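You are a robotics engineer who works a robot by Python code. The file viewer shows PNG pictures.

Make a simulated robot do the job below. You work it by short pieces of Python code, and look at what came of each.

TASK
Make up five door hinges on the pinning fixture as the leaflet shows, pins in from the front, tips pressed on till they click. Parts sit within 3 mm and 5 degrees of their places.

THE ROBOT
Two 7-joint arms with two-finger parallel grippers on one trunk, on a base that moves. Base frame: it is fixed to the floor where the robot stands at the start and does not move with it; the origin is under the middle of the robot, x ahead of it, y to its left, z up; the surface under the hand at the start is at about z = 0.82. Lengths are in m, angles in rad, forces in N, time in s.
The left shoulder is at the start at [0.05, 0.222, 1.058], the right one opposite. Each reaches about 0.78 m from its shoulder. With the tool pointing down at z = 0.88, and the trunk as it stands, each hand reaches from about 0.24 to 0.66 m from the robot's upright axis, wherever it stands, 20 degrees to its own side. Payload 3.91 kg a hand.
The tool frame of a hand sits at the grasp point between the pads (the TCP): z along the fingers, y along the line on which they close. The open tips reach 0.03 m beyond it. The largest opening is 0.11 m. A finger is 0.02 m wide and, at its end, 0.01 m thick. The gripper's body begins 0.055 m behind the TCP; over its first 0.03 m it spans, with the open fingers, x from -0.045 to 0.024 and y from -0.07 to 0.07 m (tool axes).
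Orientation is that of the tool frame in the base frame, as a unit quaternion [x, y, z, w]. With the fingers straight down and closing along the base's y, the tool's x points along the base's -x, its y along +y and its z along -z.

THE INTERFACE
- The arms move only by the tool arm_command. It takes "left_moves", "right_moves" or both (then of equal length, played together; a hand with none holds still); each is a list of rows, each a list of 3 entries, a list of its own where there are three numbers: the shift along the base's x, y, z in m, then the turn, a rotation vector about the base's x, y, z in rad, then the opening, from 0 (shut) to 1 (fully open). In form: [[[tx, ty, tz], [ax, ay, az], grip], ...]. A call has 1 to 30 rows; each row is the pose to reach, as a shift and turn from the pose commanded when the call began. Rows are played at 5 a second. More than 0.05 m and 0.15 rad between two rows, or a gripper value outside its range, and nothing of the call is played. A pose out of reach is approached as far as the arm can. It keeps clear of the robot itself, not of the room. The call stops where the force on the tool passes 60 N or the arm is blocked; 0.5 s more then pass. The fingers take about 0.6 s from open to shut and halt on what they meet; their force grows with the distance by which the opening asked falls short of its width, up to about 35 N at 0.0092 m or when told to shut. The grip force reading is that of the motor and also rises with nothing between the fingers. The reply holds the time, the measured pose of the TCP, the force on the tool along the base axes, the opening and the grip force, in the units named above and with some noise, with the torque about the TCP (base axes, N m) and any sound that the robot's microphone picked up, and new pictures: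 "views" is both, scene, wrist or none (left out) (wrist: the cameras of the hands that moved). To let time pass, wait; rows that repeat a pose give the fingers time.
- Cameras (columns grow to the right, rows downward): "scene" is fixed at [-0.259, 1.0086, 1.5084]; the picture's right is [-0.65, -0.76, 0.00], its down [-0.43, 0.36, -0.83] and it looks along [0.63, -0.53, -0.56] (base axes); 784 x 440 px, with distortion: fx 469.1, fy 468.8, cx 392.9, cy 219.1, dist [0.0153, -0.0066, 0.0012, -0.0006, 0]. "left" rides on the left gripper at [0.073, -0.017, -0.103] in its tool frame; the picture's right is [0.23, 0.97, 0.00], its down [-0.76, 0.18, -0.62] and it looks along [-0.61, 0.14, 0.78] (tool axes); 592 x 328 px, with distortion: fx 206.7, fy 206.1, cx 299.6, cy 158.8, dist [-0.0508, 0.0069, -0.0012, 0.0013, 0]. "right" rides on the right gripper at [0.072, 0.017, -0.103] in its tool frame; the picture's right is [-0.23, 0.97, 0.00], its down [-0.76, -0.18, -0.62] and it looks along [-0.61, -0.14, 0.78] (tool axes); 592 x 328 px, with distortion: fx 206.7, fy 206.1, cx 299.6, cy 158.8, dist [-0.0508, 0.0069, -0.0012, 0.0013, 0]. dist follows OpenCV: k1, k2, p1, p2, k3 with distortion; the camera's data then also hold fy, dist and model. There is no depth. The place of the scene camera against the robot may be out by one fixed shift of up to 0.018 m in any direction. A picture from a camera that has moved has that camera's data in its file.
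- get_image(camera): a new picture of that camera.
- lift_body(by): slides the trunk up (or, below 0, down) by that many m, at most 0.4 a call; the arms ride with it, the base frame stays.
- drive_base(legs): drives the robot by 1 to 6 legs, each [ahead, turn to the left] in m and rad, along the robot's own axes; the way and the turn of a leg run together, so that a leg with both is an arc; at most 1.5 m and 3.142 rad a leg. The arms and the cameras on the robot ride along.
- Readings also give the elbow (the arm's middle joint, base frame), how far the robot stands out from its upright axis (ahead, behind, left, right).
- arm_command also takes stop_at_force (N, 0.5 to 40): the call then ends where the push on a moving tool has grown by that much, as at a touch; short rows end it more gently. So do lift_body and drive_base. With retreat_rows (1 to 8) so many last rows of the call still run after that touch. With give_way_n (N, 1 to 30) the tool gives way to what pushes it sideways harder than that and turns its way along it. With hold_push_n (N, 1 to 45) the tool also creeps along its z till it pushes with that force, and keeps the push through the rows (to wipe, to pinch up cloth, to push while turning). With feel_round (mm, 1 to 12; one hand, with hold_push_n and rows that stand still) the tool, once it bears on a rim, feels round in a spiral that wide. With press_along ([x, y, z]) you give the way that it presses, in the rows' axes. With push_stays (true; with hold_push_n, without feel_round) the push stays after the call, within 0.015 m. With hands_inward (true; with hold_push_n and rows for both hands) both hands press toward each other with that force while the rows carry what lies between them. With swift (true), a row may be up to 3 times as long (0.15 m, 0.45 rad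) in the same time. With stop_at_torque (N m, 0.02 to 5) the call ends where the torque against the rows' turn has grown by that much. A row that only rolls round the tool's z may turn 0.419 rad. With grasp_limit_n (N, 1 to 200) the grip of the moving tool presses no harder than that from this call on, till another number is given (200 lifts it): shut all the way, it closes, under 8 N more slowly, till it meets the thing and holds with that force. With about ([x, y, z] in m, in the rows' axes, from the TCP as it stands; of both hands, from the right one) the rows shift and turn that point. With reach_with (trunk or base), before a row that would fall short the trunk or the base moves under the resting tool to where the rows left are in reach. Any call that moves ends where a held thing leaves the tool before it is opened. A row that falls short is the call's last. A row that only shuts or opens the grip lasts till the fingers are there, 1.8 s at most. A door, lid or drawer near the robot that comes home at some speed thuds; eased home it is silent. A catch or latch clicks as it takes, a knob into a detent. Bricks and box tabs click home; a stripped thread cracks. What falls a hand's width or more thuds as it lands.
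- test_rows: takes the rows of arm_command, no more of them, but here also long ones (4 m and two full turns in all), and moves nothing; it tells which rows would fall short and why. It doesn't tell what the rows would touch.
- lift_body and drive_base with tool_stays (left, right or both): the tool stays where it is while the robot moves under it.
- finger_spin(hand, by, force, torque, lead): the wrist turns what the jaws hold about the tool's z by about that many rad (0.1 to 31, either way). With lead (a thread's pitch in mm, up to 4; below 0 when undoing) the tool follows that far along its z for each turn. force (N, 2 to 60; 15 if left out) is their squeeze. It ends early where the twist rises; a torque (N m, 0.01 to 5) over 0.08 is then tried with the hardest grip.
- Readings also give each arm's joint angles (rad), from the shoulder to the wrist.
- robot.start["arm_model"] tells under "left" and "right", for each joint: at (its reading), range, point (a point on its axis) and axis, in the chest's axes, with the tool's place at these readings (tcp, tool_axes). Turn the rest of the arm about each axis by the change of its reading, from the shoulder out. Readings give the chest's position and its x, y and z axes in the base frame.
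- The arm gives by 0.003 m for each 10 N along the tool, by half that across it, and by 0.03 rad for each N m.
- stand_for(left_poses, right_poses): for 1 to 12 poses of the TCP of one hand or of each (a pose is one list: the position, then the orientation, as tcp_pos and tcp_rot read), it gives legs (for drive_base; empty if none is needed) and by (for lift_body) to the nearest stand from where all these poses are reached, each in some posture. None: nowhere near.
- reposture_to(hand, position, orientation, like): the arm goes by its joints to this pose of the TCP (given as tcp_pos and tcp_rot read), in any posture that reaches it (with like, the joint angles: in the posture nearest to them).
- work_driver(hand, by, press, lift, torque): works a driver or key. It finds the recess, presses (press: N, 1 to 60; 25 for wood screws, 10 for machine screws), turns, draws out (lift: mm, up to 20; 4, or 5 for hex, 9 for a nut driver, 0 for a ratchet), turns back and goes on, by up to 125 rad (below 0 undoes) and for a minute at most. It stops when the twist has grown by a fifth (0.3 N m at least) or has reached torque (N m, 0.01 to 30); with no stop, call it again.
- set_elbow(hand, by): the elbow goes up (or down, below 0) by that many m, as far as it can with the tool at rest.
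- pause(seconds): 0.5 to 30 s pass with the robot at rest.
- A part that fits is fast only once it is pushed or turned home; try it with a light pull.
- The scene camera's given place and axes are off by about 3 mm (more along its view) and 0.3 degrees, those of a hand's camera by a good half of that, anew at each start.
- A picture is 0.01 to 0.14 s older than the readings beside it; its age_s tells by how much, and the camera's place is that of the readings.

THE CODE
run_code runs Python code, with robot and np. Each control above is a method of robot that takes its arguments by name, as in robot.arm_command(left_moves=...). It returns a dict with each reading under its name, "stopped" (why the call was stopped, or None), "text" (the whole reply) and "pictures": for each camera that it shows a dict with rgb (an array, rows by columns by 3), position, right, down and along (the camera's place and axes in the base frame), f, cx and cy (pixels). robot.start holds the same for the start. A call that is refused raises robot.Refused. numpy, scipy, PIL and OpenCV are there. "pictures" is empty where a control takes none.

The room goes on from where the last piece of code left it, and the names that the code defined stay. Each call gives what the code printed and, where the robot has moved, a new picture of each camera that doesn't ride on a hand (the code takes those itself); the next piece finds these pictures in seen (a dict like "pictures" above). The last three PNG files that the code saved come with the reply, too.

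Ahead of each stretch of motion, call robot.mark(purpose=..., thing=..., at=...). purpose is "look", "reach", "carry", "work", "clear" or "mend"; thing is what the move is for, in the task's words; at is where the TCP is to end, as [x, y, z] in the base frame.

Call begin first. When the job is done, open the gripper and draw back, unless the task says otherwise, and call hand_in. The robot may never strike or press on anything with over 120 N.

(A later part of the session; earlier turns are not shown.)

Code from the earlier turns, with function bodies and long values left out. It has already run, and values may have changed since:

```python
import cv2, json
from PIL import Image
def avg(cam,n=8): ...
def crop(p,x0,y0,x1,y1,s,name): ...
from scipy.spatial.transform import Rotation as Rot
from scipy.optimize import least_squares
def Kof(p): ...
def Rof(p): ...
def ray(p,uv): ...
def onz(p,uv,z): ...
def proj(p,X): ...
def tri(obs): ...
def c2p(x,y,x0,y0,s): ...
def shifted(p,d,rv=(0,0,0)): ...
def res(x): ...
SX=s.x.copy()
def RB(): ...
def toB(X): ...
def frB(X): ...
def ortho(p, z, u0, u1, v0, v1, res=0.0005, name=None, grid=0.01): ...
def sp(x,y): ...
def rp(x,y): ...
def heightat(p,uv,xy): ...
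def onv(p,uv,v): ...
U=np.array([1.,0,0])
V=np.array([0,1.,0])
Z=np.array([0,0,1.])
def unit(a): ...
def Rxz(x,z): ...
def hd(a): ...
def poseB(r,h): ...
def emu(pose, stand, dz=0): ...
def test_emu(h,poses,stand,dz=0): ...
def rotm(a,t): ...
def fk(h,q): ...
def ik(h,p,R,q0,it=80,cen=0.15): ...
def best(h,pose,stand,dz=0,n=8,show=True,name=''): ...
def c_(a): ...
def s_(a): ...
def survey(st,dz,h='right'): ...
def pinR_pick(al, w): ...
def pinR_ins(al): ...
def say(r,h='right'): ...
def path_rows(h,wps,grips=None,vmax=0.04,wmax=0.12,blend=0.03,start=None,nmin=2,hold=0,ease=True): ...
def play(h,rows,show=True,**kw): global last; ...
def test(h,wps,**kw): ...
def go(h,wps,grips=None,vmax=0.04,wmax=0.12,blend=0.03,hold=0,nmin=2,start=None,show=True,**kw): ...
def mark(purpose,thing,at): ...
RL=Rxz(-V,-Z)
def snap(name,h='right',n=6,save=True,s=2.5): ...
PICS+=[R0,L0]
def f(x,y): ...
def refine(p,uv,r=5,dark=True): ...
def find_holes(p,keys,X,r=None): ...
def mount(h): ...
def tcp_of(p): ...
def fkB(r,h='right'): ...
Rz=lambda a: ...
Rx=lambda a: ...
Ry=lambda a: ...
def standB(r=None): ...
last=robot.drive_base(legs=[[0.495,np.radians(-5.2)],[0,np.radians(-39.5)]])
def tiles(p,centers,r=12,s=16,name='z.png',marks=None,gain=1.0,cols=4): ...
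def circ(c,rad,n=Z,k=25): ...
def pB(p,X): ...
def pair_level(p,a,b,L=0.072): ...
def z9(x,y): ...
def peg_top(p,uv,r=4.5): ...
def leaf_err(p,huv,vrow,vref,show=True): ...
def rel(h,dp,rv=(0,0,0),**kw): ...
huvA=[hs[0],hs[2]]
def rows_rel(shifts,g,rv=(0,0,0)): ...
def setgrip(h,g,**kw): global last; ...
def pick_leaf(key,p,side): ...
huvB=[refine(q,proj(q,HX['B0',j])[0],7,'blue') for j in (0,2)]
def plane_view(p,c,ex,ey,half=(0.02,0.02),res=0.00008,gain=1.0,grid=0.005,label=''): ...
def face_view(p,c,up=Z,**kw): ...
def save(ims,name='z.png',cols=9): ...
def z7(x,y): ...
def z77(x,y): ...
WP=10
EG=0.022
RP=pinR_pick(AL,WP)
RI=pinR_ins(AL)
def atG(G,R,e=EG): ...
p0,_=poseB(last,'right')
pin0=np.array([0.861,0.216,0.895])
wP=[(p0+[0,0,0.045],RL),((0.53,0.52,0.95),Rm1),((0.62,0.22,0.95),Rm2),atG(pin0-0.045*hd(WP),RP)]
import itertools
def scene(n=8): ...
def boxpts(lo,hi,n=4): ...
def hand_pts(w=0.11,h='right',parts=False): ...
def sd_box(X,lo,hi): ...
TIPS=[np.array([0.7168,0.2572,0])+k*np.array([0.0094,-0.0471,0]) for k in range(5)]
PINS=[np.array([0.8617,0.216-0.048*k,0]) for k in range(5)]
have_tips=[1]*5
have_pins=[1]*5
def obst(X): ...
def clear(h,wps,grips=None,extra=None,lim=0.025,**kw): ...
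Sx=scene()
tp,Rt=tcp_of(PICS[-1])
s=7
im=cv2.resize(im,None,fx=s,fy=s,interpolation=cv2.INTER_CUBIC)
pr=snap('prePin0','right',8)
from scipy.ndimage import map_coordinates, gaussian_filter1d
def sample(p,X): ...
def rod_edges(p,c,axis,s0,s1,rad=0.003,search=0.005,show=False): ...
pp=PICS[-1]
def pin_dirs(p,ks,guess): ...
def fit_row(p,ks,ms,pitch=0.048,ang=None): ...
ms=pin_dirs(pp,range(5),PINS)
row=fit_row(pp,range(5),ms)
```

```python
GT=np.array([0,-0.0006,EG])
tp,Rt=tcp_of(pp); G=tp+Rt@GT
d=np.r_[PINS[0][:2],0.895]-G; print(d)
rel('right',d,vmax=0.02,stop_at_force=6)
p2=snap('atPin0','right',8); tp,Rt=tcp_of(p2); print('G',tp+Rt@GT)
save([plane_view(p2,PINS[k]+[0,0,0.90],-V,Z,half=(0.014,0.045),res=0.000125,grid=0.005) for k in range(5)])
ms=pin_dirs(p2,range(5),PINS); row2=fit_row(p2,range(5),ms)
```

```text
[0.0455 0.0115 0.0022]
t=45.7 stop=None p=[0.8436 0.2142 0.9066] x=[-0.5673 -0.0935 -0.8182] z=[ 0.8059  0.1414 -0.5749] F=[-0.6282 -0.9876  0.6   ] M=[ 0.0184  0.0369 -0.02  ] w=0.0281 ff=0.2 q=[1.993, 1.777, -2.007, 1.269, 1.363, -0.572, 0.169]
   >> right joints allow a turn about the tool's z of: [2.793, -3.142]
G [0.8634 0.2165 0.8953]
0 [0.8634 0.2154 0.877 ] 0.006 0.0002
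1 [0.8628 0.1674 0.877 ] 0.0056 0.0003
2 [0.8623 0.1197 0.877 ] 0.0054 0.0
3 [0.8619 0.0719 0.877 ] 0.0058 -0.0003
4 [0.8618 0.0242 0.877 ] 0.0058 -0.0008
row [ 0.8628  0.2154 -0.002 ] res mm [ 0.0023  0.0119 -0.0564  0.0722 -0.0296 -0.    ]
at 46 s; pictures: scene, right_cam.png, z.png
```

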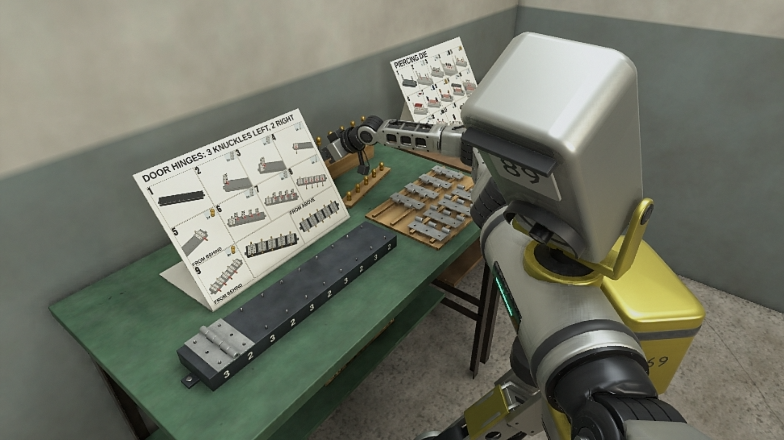

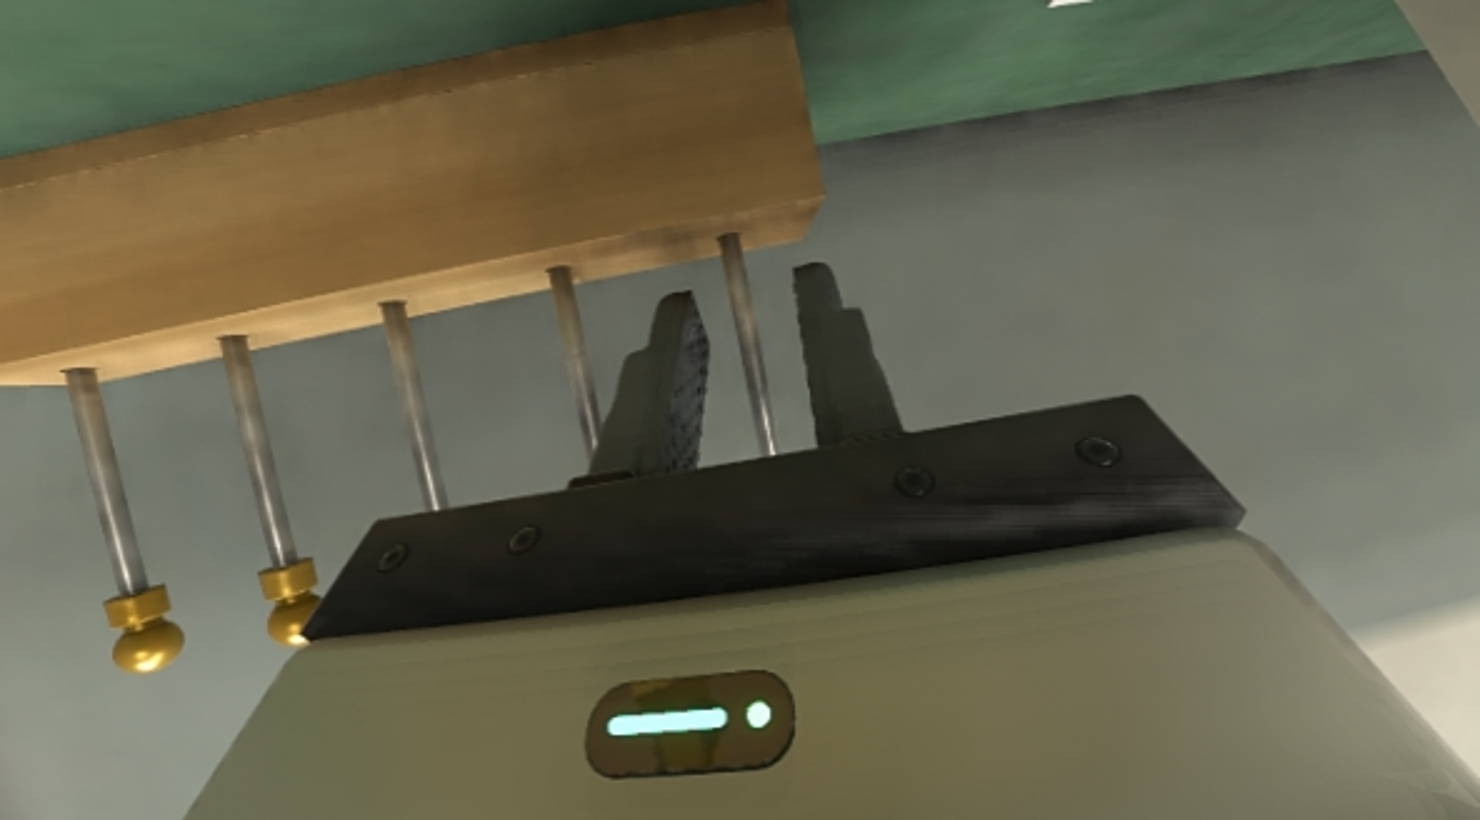

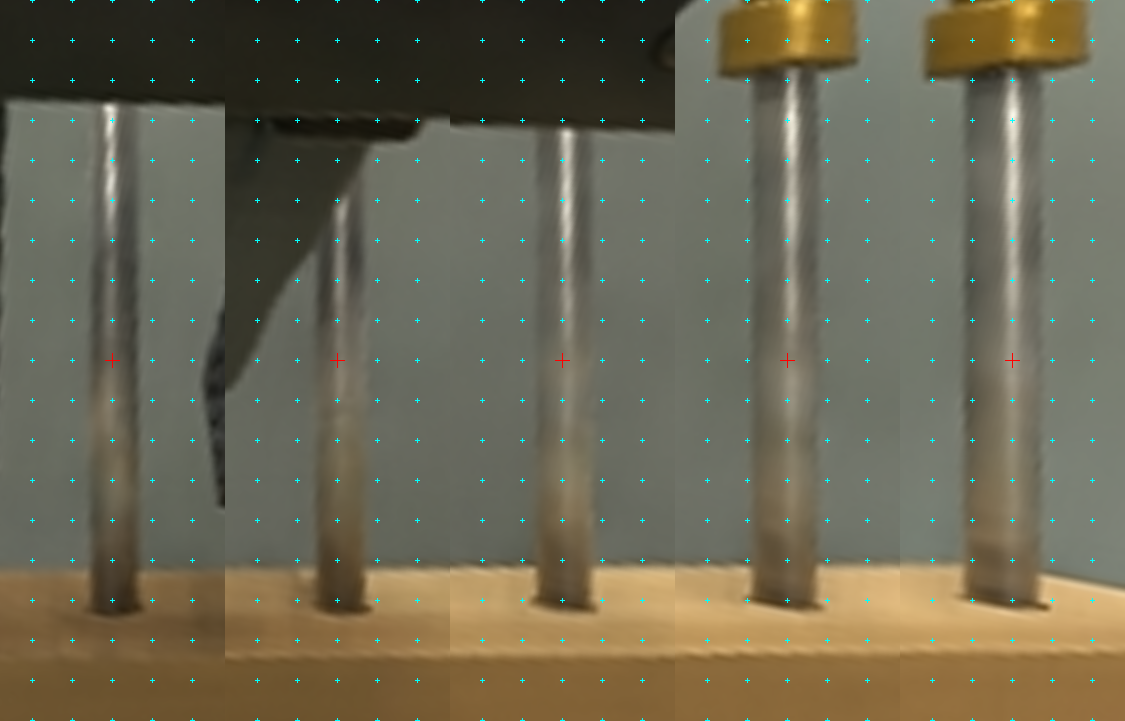

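```python
play('right',rows_rel([(0.0001,-0.0007,0)],0.12)+rows_rel([(0.0001,-0.0007,0)]*3,0.0),grasp_limit_n=200)
p3=snap('gripPin0','right',8); tp,Rt=tcp_of(p3); print('G',tp+Rt@GT)
for k in range(5): PINS[k]=np.r_[row2[:2]+k*0.048*np.array([np.sin(row2[2]),-np.cos(row2[2])]),0]
save([plane_view(p3,PINS[k]+[0,0,0.90],-V,Z,half=(0.014,0.045),res=0.000125,grid=0.005) for k in range(5)])
ms=pin_dirs(p3,range(5),PINS); row3=fit_row(p3,[1,2,3,4],ms[1:])
```

```text
t=47.0 stop=None p=[0.8445 0.2139 0.9065] x=[-0.5673 -0.0935 -0.8182] z=[ 0.8059  0.1414 -0.5749] F=[-0.2825  0.5746  0.1   ] M=[-0.0303 -0.0445 -0.03  ] w=0.0045 ff=35.1 q=[1.993, 1.775, -2.007, 1.264, 1.37, -0.572, 0.162]
   >> right joints allow a turn about the tool's z of: [2.793, -3.142]
G [0.8625 0.2155 0.8943]
0 [0.8628 0.2154 0.877 ] 0.0057 -0.0
1 [0.8626 0.1671 0.877 ] 0.0057 0.0003
2 [0.8623 0.119  0.877 ] 0.0054 0.0005
3 [0.8619 0.0708 0.877 ] 0.0058 0.0009
4 [0.8617 0.0229 0.877 ] 0.0059 0.0008
row [0.8612 0.2155 0.    ] res mm [ 0.0266 -0.089   0.1038 -0.0407  0.    ]
at 47 s; pictures: scene, right_cam.png, z.png
```

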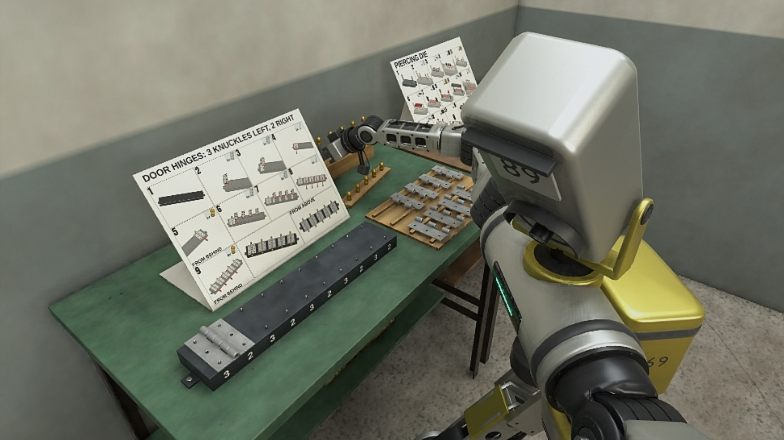

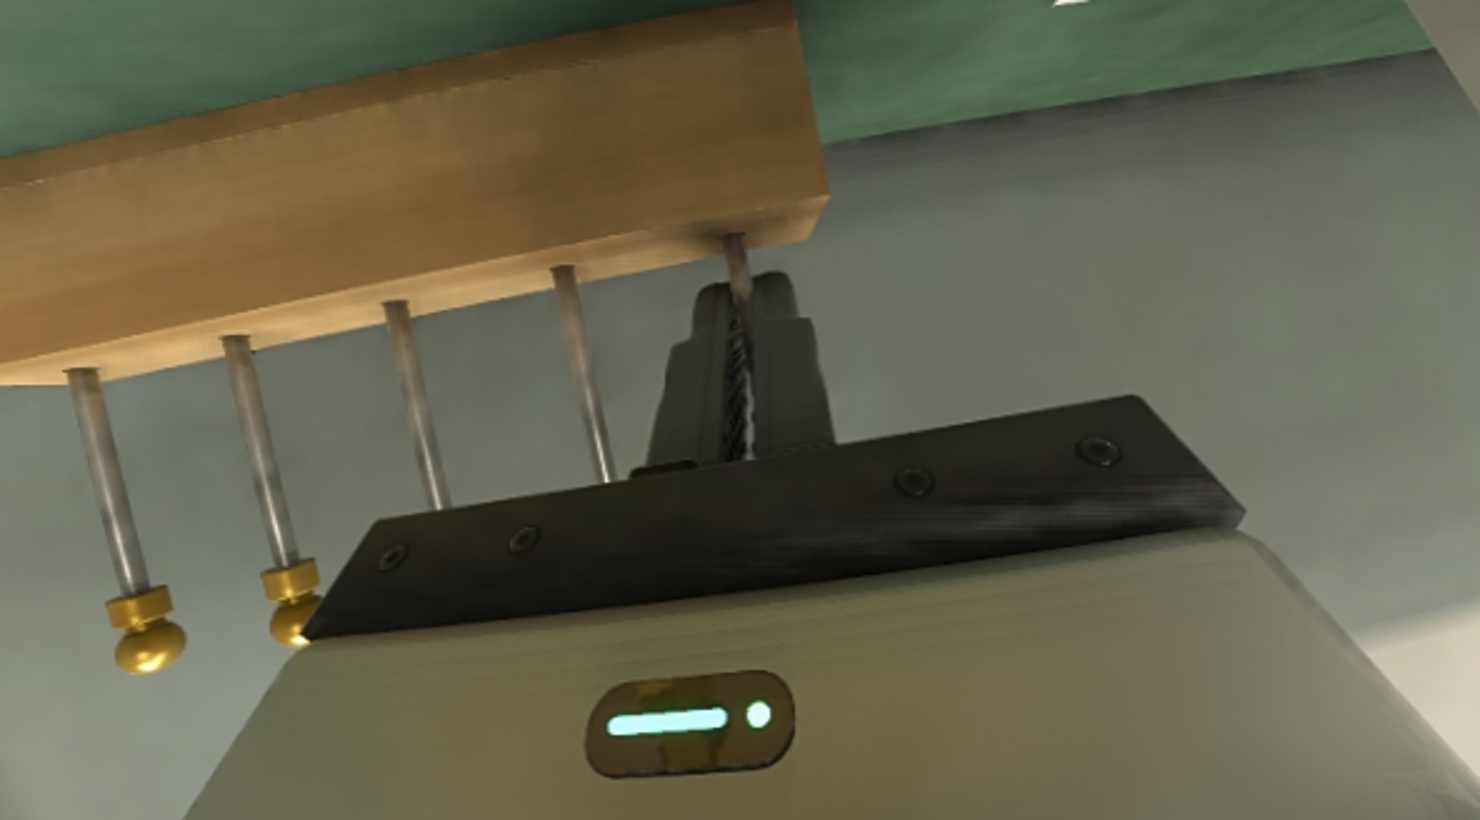

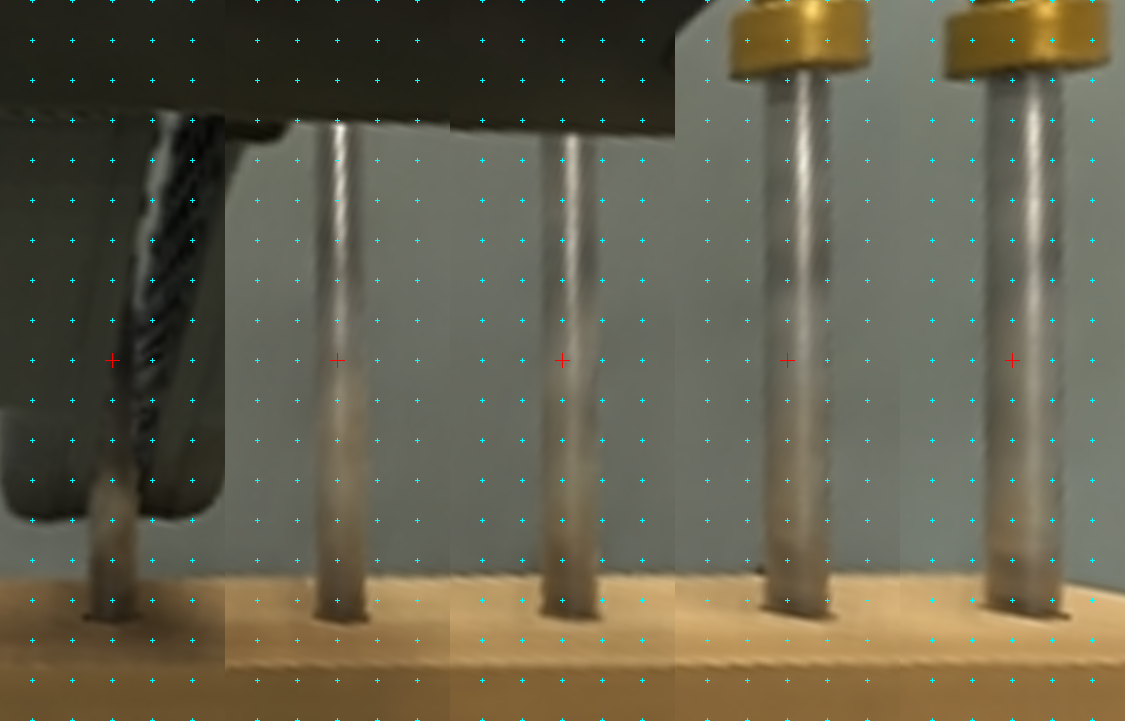

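```python
def to_tool(p,X): tp,Rt=tcp_of(p); return (np.array(X)-tp)@Rt
def from_tool(p,X): tp,Rt=tcp_of(p); return np.array(X)@Rt.T+tp
faceT=to_tool(p3,[0.8612,0.2153,0.9358]); dirT=tcp_of(p3)[1].T@(-Z); print(faceT,dirT)
mark('carry','pin',atG((0.48,0.787,0.859),RI)[0])
rel('right',(0,0,0.056),vmax=0.014)
p4=snap('liftPin0','right',8)
c=from_tool(p4,faceT+dirT*0.095); dW=tcp_of(p4)[1]@dirT
save([plane_view(p4,c,np.cross(dW,unit(toB(p4['position'])-c))*-1,-dW,half=(0.012,0.03),res=0.00006,grid=0.002)])
print(c)
```

```text
[-0.0332 -0.0004 -0.003 ] [ 0.8176 -0.0049  0.5757]
t=48.8 stop=None p=[0.8435 0.2154 0.9639] x=[-0.5674 -0.0918 -0.8183] z=[ 0.8062  0.1405 -0.5747] F=[ 0.1305 -0.3361 -0.8   ] M=[0. 0. 0.] w=0.0045 ff=35.6 q=[2.016, 1.766, -1.831, 1.271, 1.339, -0.759, 0.126]
   >> right joints allow a turn about the tool's z of: [2.793, -3.142]
[0.8613 0.2174 0.8983]
at 49 s; pictures: scene, right_cam.png, z.png
```

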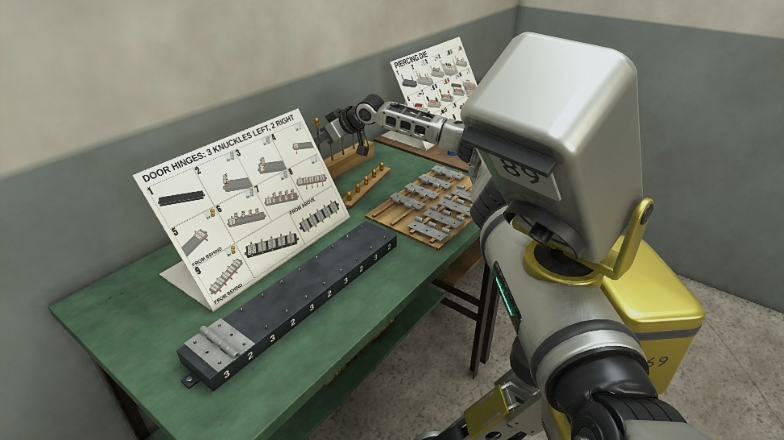

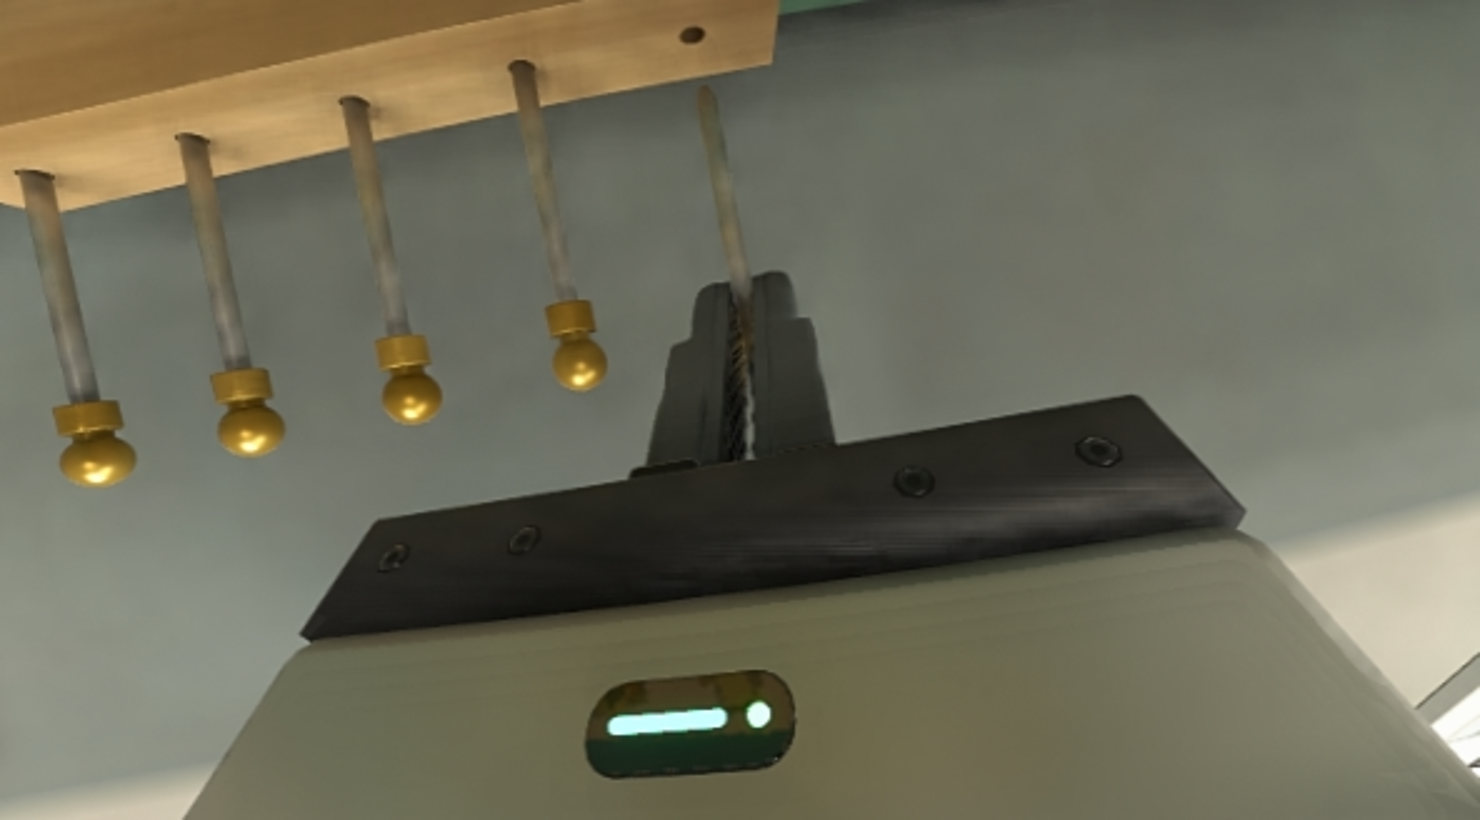

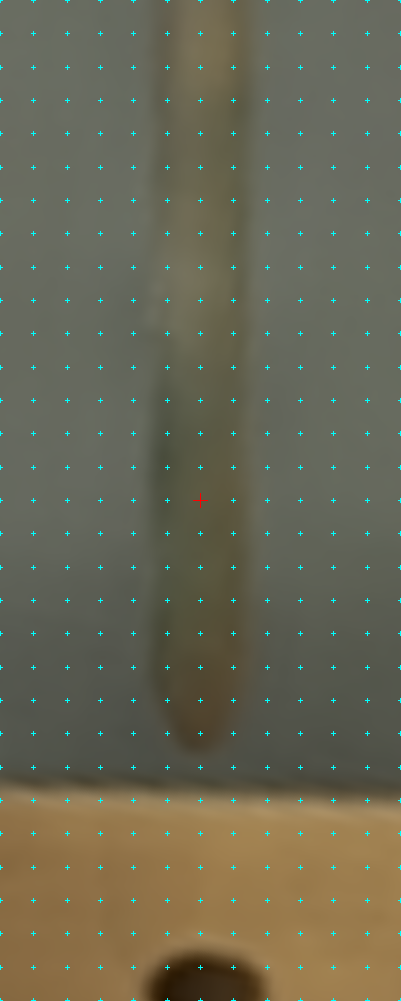

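```python
have_pins[0]=0
ptT=faceT+0.110*dirT
def align(R,dT,dW):
    a=R@unit(dT); ax=np.cross(a,dW); return Rot.from_rotvec(unit(ax)*np.arcsin(min(1,np.linalg.norm(ax)))).as_matrix()@R if np.linalg.norm(ax)>1e-9 else R
RIa=align(RI,dirT,U)
def atP(X,R,T): return (np.array(X,float)-R@T,R)
ZAX=0.8589; VST=[0.7875,0.6875,0.5875,0.4875,0.3875]
heldpin=np.array([faceT+dirT*s for s in np.linspace(-0.024,0.11,12)])
wI=[atG((0.70,0.20,0.975),Rz(12)@pinR_pick(42,WP)),((0.50,0.42,0.985),Rz(-10)@RL),atP((0.47,VST[0]-0.02,0.895),RIa,ptT),atP((0.488,VST[0],ZAX),RIa,ptT)]
clear('right',wI,extra=heldpin,vmax=0.045,wmax=0.135); test('right',wI+[atP((0.55,VST[0],ZAX),RIa,ptT)])
```

```text
30 rows; near: {('held', 'block'): (np.float64(0.0164), 0), ('held', 'fixture'): (np.float64(0.006), 29)}
TEST: every row is in reach
at 49 s; pictures: scene
```

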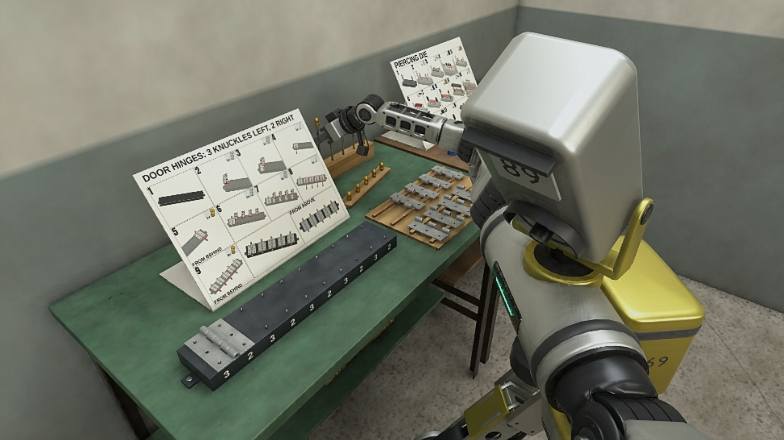

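```python
go('right',wI,vmax=0.045,wmax=0.135); print(toB(last['right_elbow']))
p5=snap('hovPin0','right',10); print(from_tool(p5,ptT),tcp_of(p5)[1]@dirT)
Sx=scene(10)
c=from_tool(p5,ptT)
save([plane_view(p5,(0.49,VST[0],0.8556),-V,U,half=(0.05,0.03),res=0.00008,grid=0.005)])
uv=pB(Sx,c)[0]; tiles(Sx,[uv],r=30,s=14,marks=[uv,pB(Sx,[c,from_tool(p5,faceT)]),pB(Sx,circ((0.495,VST[0],ZAX),0.0063,U))],name='z2.png')
```

```text
t=55.3 stop=None p=[0.4086 0.7863 0.8738] x=[ 0.817  -0.0038  0.5767] z=[ 0.5767 -0.0052 -0.817 ] F=[ 0.0656 -0.629  -0.5   ] M=[-0.0098  0.0022 -0.02  ] w=0.0045 ff=34.6 q=[1.808, 0.106, -1.922, 1.684, 1.318, -1.644, -0.82]
   >> right joints allow a turn about the tool's z of: [4.014, -2.094]
[0.4559 0.561  1.12  ]
[0.4899 0.7848 0.8559] [1.     0.0008 0.0037]
at 55 s; pictures: scene, right_cam.png, z.png, z2.png
```

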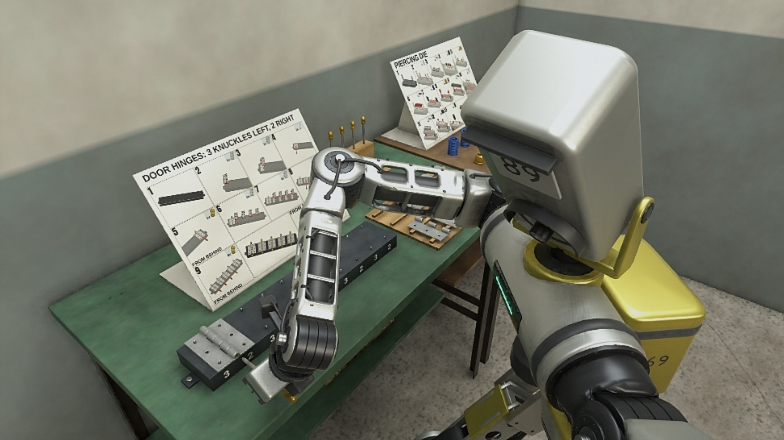

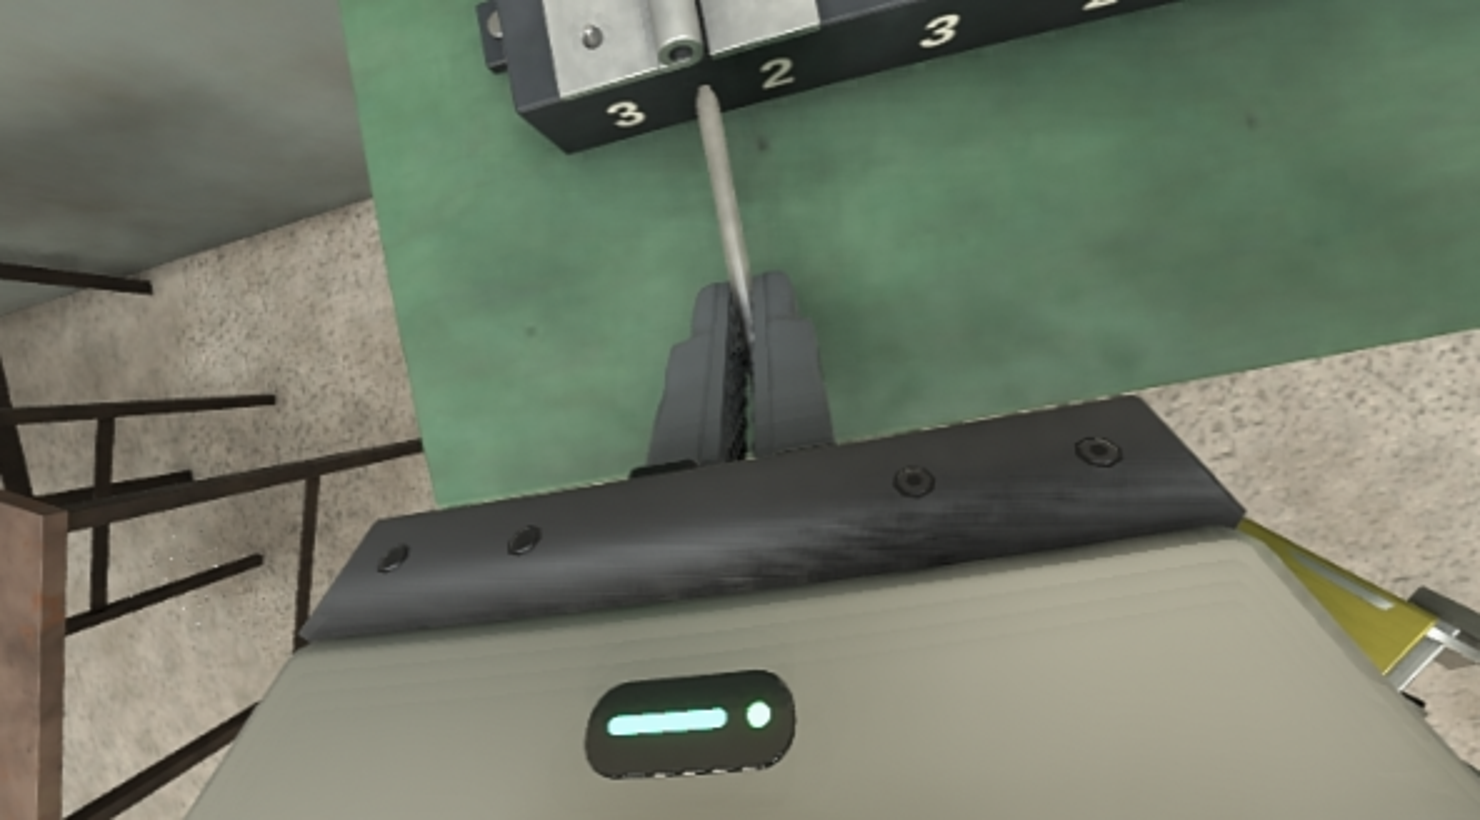

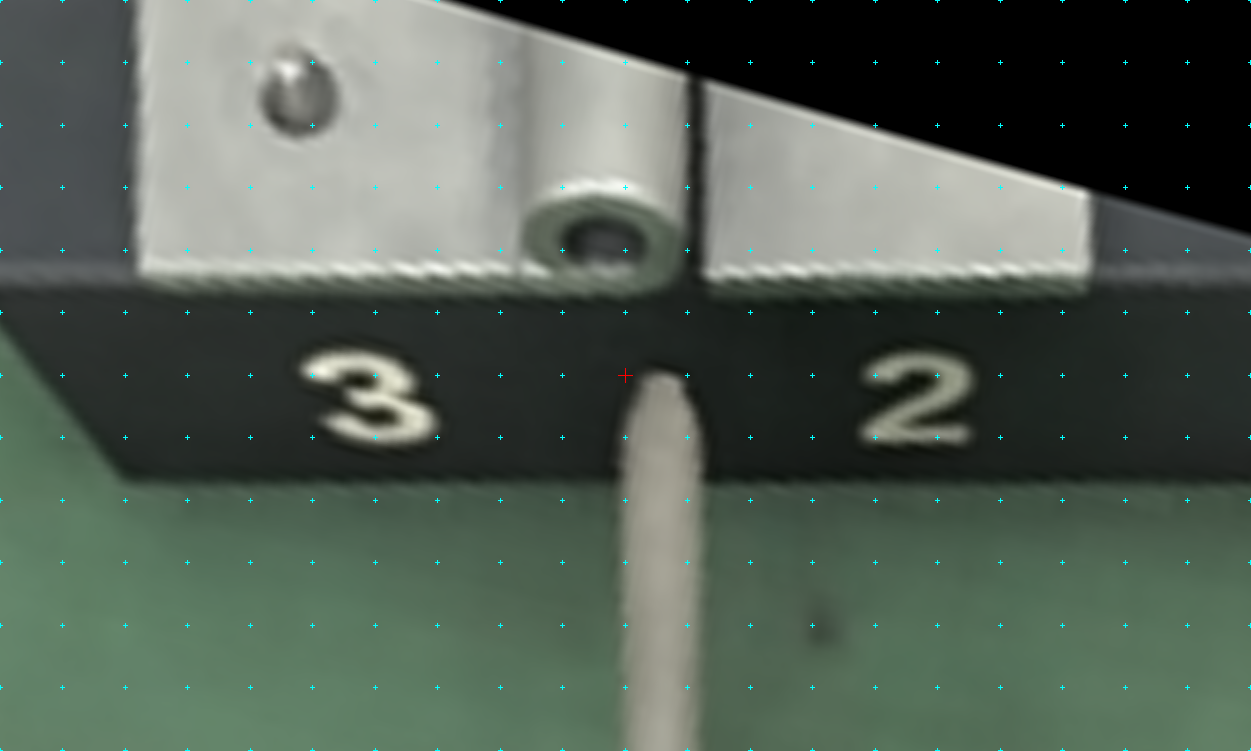

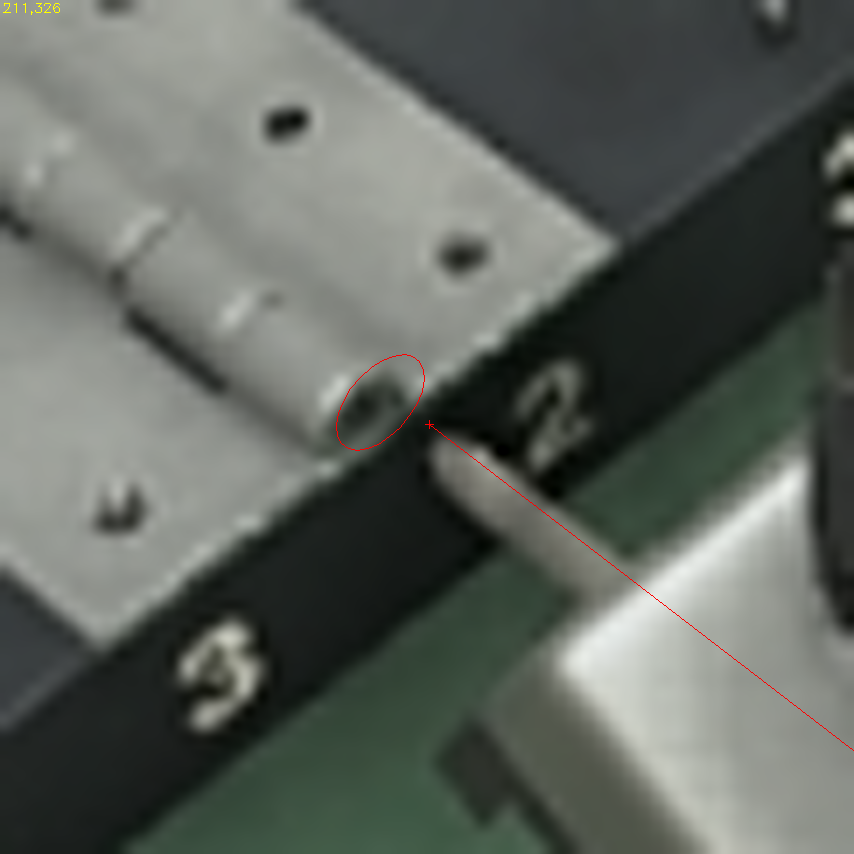

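```python
def edge1d(p,c,ex,ey,half=0.003,hl=0.004,sign=0):
    xs=np.arange(-half,half,0.00004); ss=np.linspace(-hl,hl,15)
    X=np.array(c)+xs[None,:,None]*unit(ex)+ss[:,None,None]*unit(ey)
    I=sample(p,X.reshape(-1,3)).reshape(len(ss),len(xs),3).mean((0,2))
    gI=gaussian_filter1d(I,4,order=1); gI=np.abs(gI) if sign==0 else gI*sign
    i=gI.argmax(); w=np.clip(gI-0.5*gI[i],0,None); w[np.abs(np.arange(len(xs))-i)>25]=0
    return np.array(c)+unit(ex)*(w@xs/w.sum())
PN={p['name']:p for p in PICS}
for nm,uvs_,sg in [('hov1A',huvA,1),('hov1B',huvB,-1)]:
    q=PN[nm]; hh=pair_level(q,*[refine(q,u,7,'blue') for u in uvs_]); c=hh.mean(0)
    e=[edge1d(q,c+[du,sg*0.013,0],V,U)[1]-c[1] for du in (-0.03,0,0.03)]
    l=[edge1d(q,c+[s*0.05,0,0],U,V)[0]-c[0] for s in (-1,1)]
    print(nm,np.array(e)*1000,np.array(l)*1000)
def hinge_front(p,v0,z0=0.856,W=0.076,u0=0.497):
    """front edge of the hinge in this picture's frame: returns bore centre on the front face"""
    z=z0; vc=v0; uf=u0
    for it in range(3):
        a=edge1d(p,(uf+0.0035,vc+W/2,z),V,U,half=0.005,hl=0.0015,sign=-1); b=edge1d(p,(uf+0.0035,vc-W/2,z),V,U,half=0.005,hl=0.0015,sign=1)
        o=toB(p['position']); k=W/(a[1]-b[1]); a=o+(a-o)*k; b=o+(b-o)*k; z=a[2]; vc=(a[1]+b[1])/2
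        fa=edge1d(p,(uf,vc+0.026,z),U,V,half=0.005,hl=0.008,sign=1); fb=edge1d(p,(uf,vc-0.026,z),U,V,half=0.005,hl=0.008,sign=1)
        uf=(fa[0]+fb[0])/2
    return np.array([uf,vc,z+0.0033]),(fb[0]-fa[0])/0.052
bore,yw=hinge_front(p5,VST[0]); print('bore',bore,yw)
save([plane_view(p5,bore,-V,Z,half=(0.012,0.012),res=0.00005,grid=0.002),plane_view(p5,from_tool(p5,ptT),-V,U,half=(0.012,0.012),res=0.00005,grid=0.002)])
pt=from_tool(p5,ptT); print('point',pt,'error',(bore-pt)*1000)
# scene cross-check
bs=np.array([211+372/14-.5,326+408/14-.5]); 
B3=onv(Sx,bs,VST[0]); print(B3)
off=pB(Sx,B3+(pt-bore))[0]; tiles(Sx,[off],r=14,s=28,marks=[off,pB(Sx,[B3+(pt-bore),B3+(pt-bore)-0.03*U]),pB(Sx,circ(B3,0.0063,U))],name='z2.png',gain=1.4)
```

```text
hov1A [12.7788 13.0293 13.1896] [-49.7985  49.8764]
hov1B [-13.1639 -13.0575 -12.9223] [-49.6971  49.9114]
bore [0.4977 0.7884 0.8593] -0.0006494141699419344
point [0.4899 0.7848 0.8559] error [7.7776 3.6175 3.4332]
[0.4975 0.7875 0.8561]
at 55 s; pictures: z.png, z2.png
```

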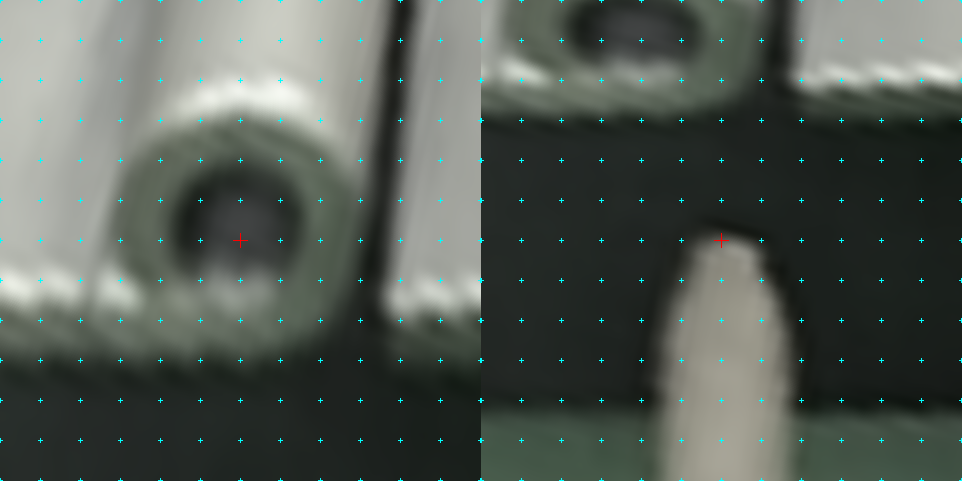

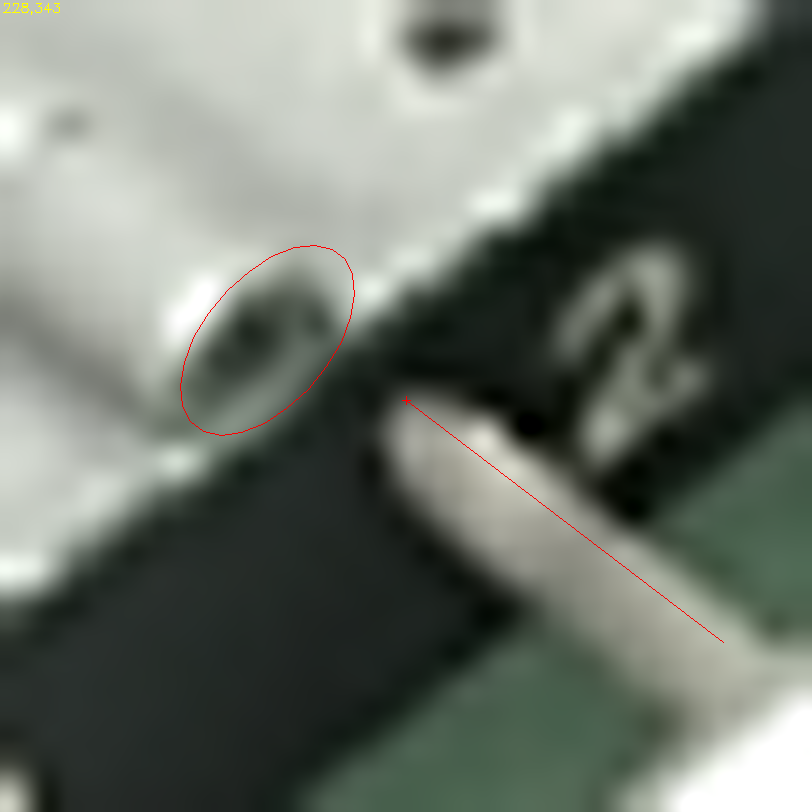

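```python
def scene_reg(Sx,v0):
    c0=np.array([0.495,v0,ZAX]); K=[c0+[0.05,s*0.025,-0.0033] for s in (1,-1)]
    uvs_=[refine(Sx,pB(Sx,k)[0],2.6,'blue') for k in K]
    dd=np.mean([u-pB(Sx,k)[0] for u,k in zip(uvs_,K)],0); print('reg',[u-pB(Sx,k)[0] for u,k in zip(uvs_,K)])
    q=dict(Sx); q['cx']=Sx['cx']+dd[0]; q['cy']=Sx['cy']+dd[1]; return q,c0
Sq,c0=scene_reg(Sx,VST[0])
o=toB(Sq['position']); n_=unit(np.cross(c0-o,U)); print('n',n_)
P_=c0+(pt-bore)
print('pin off',rod_edges(Sq,P_,U,-0.022,-0.008),'knuckle off',rod_edges(Sq,c0,U,0.004,0.016,rad=0.0063,search=0.002))
save([plane_view(Sq,c0,n_,U,half=(0.045,0.04),res=0.0001,grid=0.005,gain=1.3)])
print('pred',(pt-bore)@n_)
```

```text
reg [array([-1.3092,  1.1103]), array([-1.0555,  1.1091])]
n [ 0.     -0.9233  0.384 ]
pin off (array([0.4722, 0.7839, 0.8555]), np.float64(0.006149999999999963), np.float64(2.4999999999939133e-05)) knuckle off (array([0.505 , 0.7886, 0.8584]), np.float64(0.012499999999999924), np.float64(-0.0012000000000000552))
pred 0.0020216271429713837
at 55 s; pictures: z.png
```

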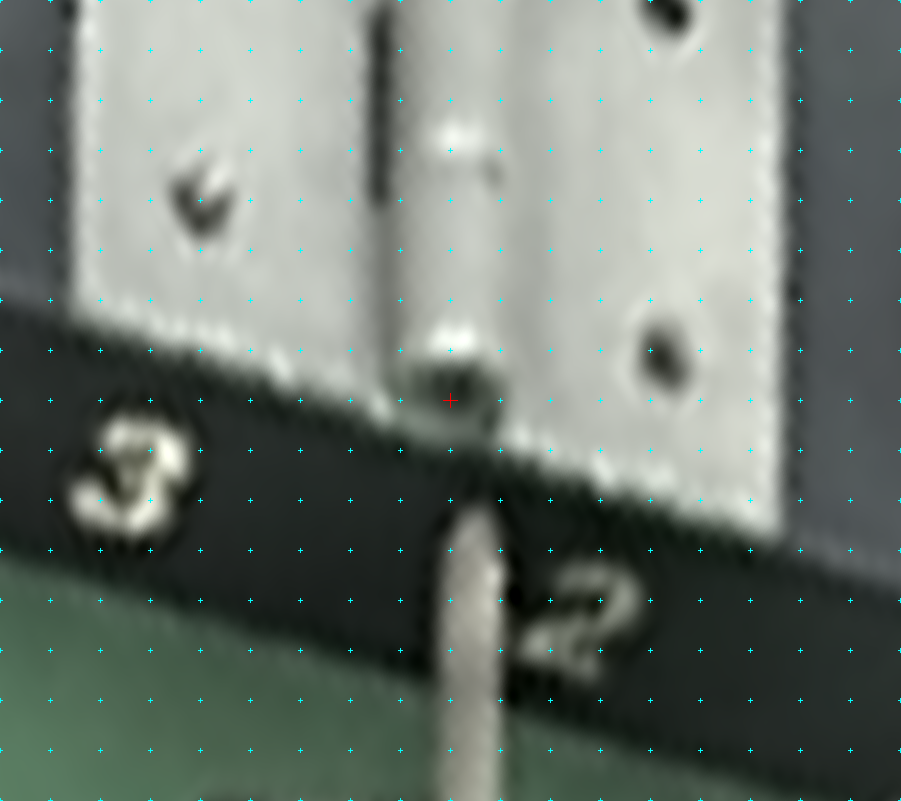

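```python
def pin_err(p,v0,show=True):
    bore,yw=hinge_front(p,v0); pt=from_tool(p,ptT); dW=tcp_of(p)[1]@dirT
    m,w,off=rod_edges(p,pt,dW,-0.02,-0.008,search=0.002)
    e=bore-pt-(m-(pt-0.014*dW))
    print('bore',bore,'point',pt,'seen off',round(off*1000,2),'dir',dW,'ERR',e*1000)
    if show: save([plane_view(p,bore,-V,U,half=(0.045,0.02),res=0.00008,grid=0.005)])
    return e
rel('right',(0.0035,0.0034,0.0034),vmax=0.004)
p6=snap('hovPin0b','right',10,save=False); e=pin_err(p6,VST[0])
```

```text
t=56.0 stop=None p=[0.4114 0.7889 0.8778] x=[ 0.8157 -0.0044  0.5784] z=[ 0.5784 -0.0035 -0.8158] F=[ 0.4666 -0.2057 -0.1   ] M=[ 0.0271 -0.0162 -0.01  ] w=0.0045 ff=34.8 q=[1.813, 0.106, -1.916, 1.665, 1.321, -1.644, -0.84]
   >> right joints allow a turn about the tool's z of: [4.014, -2.094]
bore [0.4969 0.7892 0.8611] point [0.4926 0.7887 0.8612] seen off 0.22 dir [ 1.     -0.0009  0.0041] ERR [ 4.2571  0.6577 -0.0889]
at 56 s; pictures: scene, z.png
```

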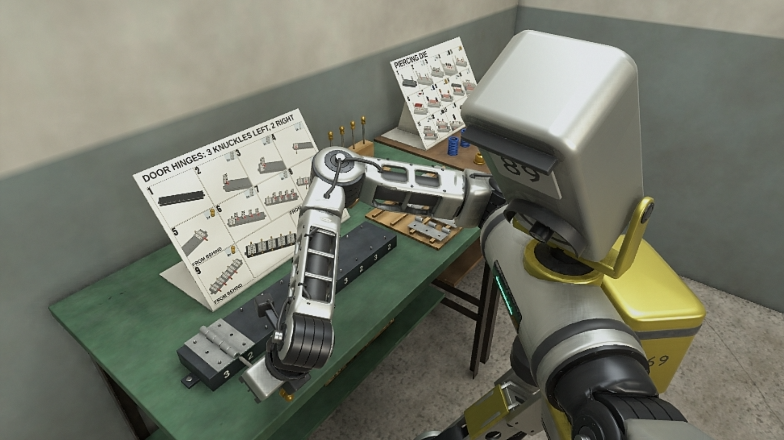

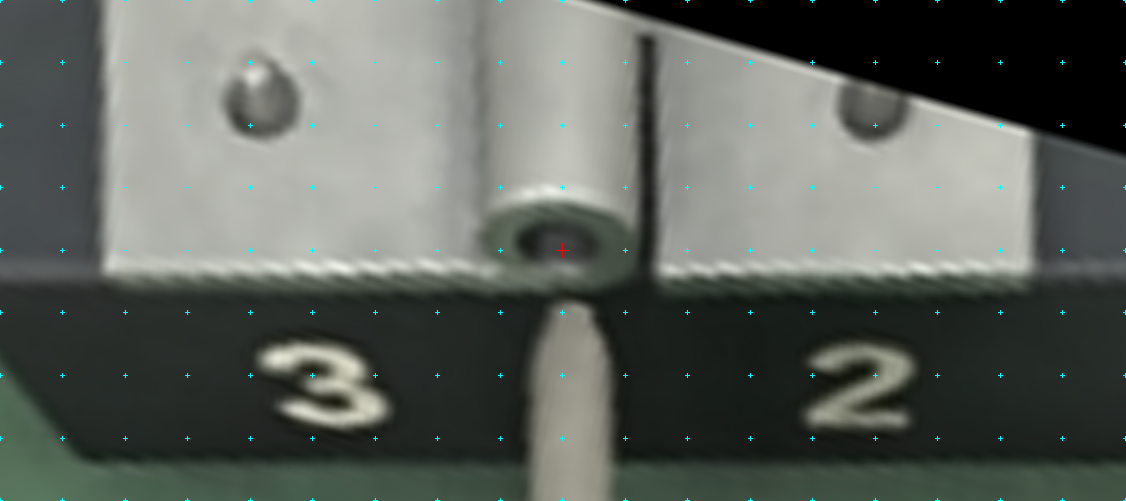

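```python
mark('work','pin',poseB(last,'right')[0]+[0.055,0,0])
rows=rows_rel([(0.003,0.0007,0)]+[(0.005*k,0.0007,0) for k in range(2,12)],0.0)
play('right',rows,stop_at_force=8)
p7=snap('inPin0','right',8)
```

```text
t=58.7 stop=None p=[0.4657 0.7896 0.8768] x=[ 0.8193 -0.0034  0.5734] z=[ 0.5734 -0.0067 -0.8193] F=[-0.5634 -0.6947 -1.8   ] M=[ 0.0206  0.0467 -0.07  ] w=0.0045 ff=34.7 q=[1.805, 0.197, -1.939, 1.597, 1.279, -1.58, -0.983]
   >> right joints allow a turn about the tool's z of: [4.189, -1.92]
at 59 s; pictures: scene, right_cam.png
```

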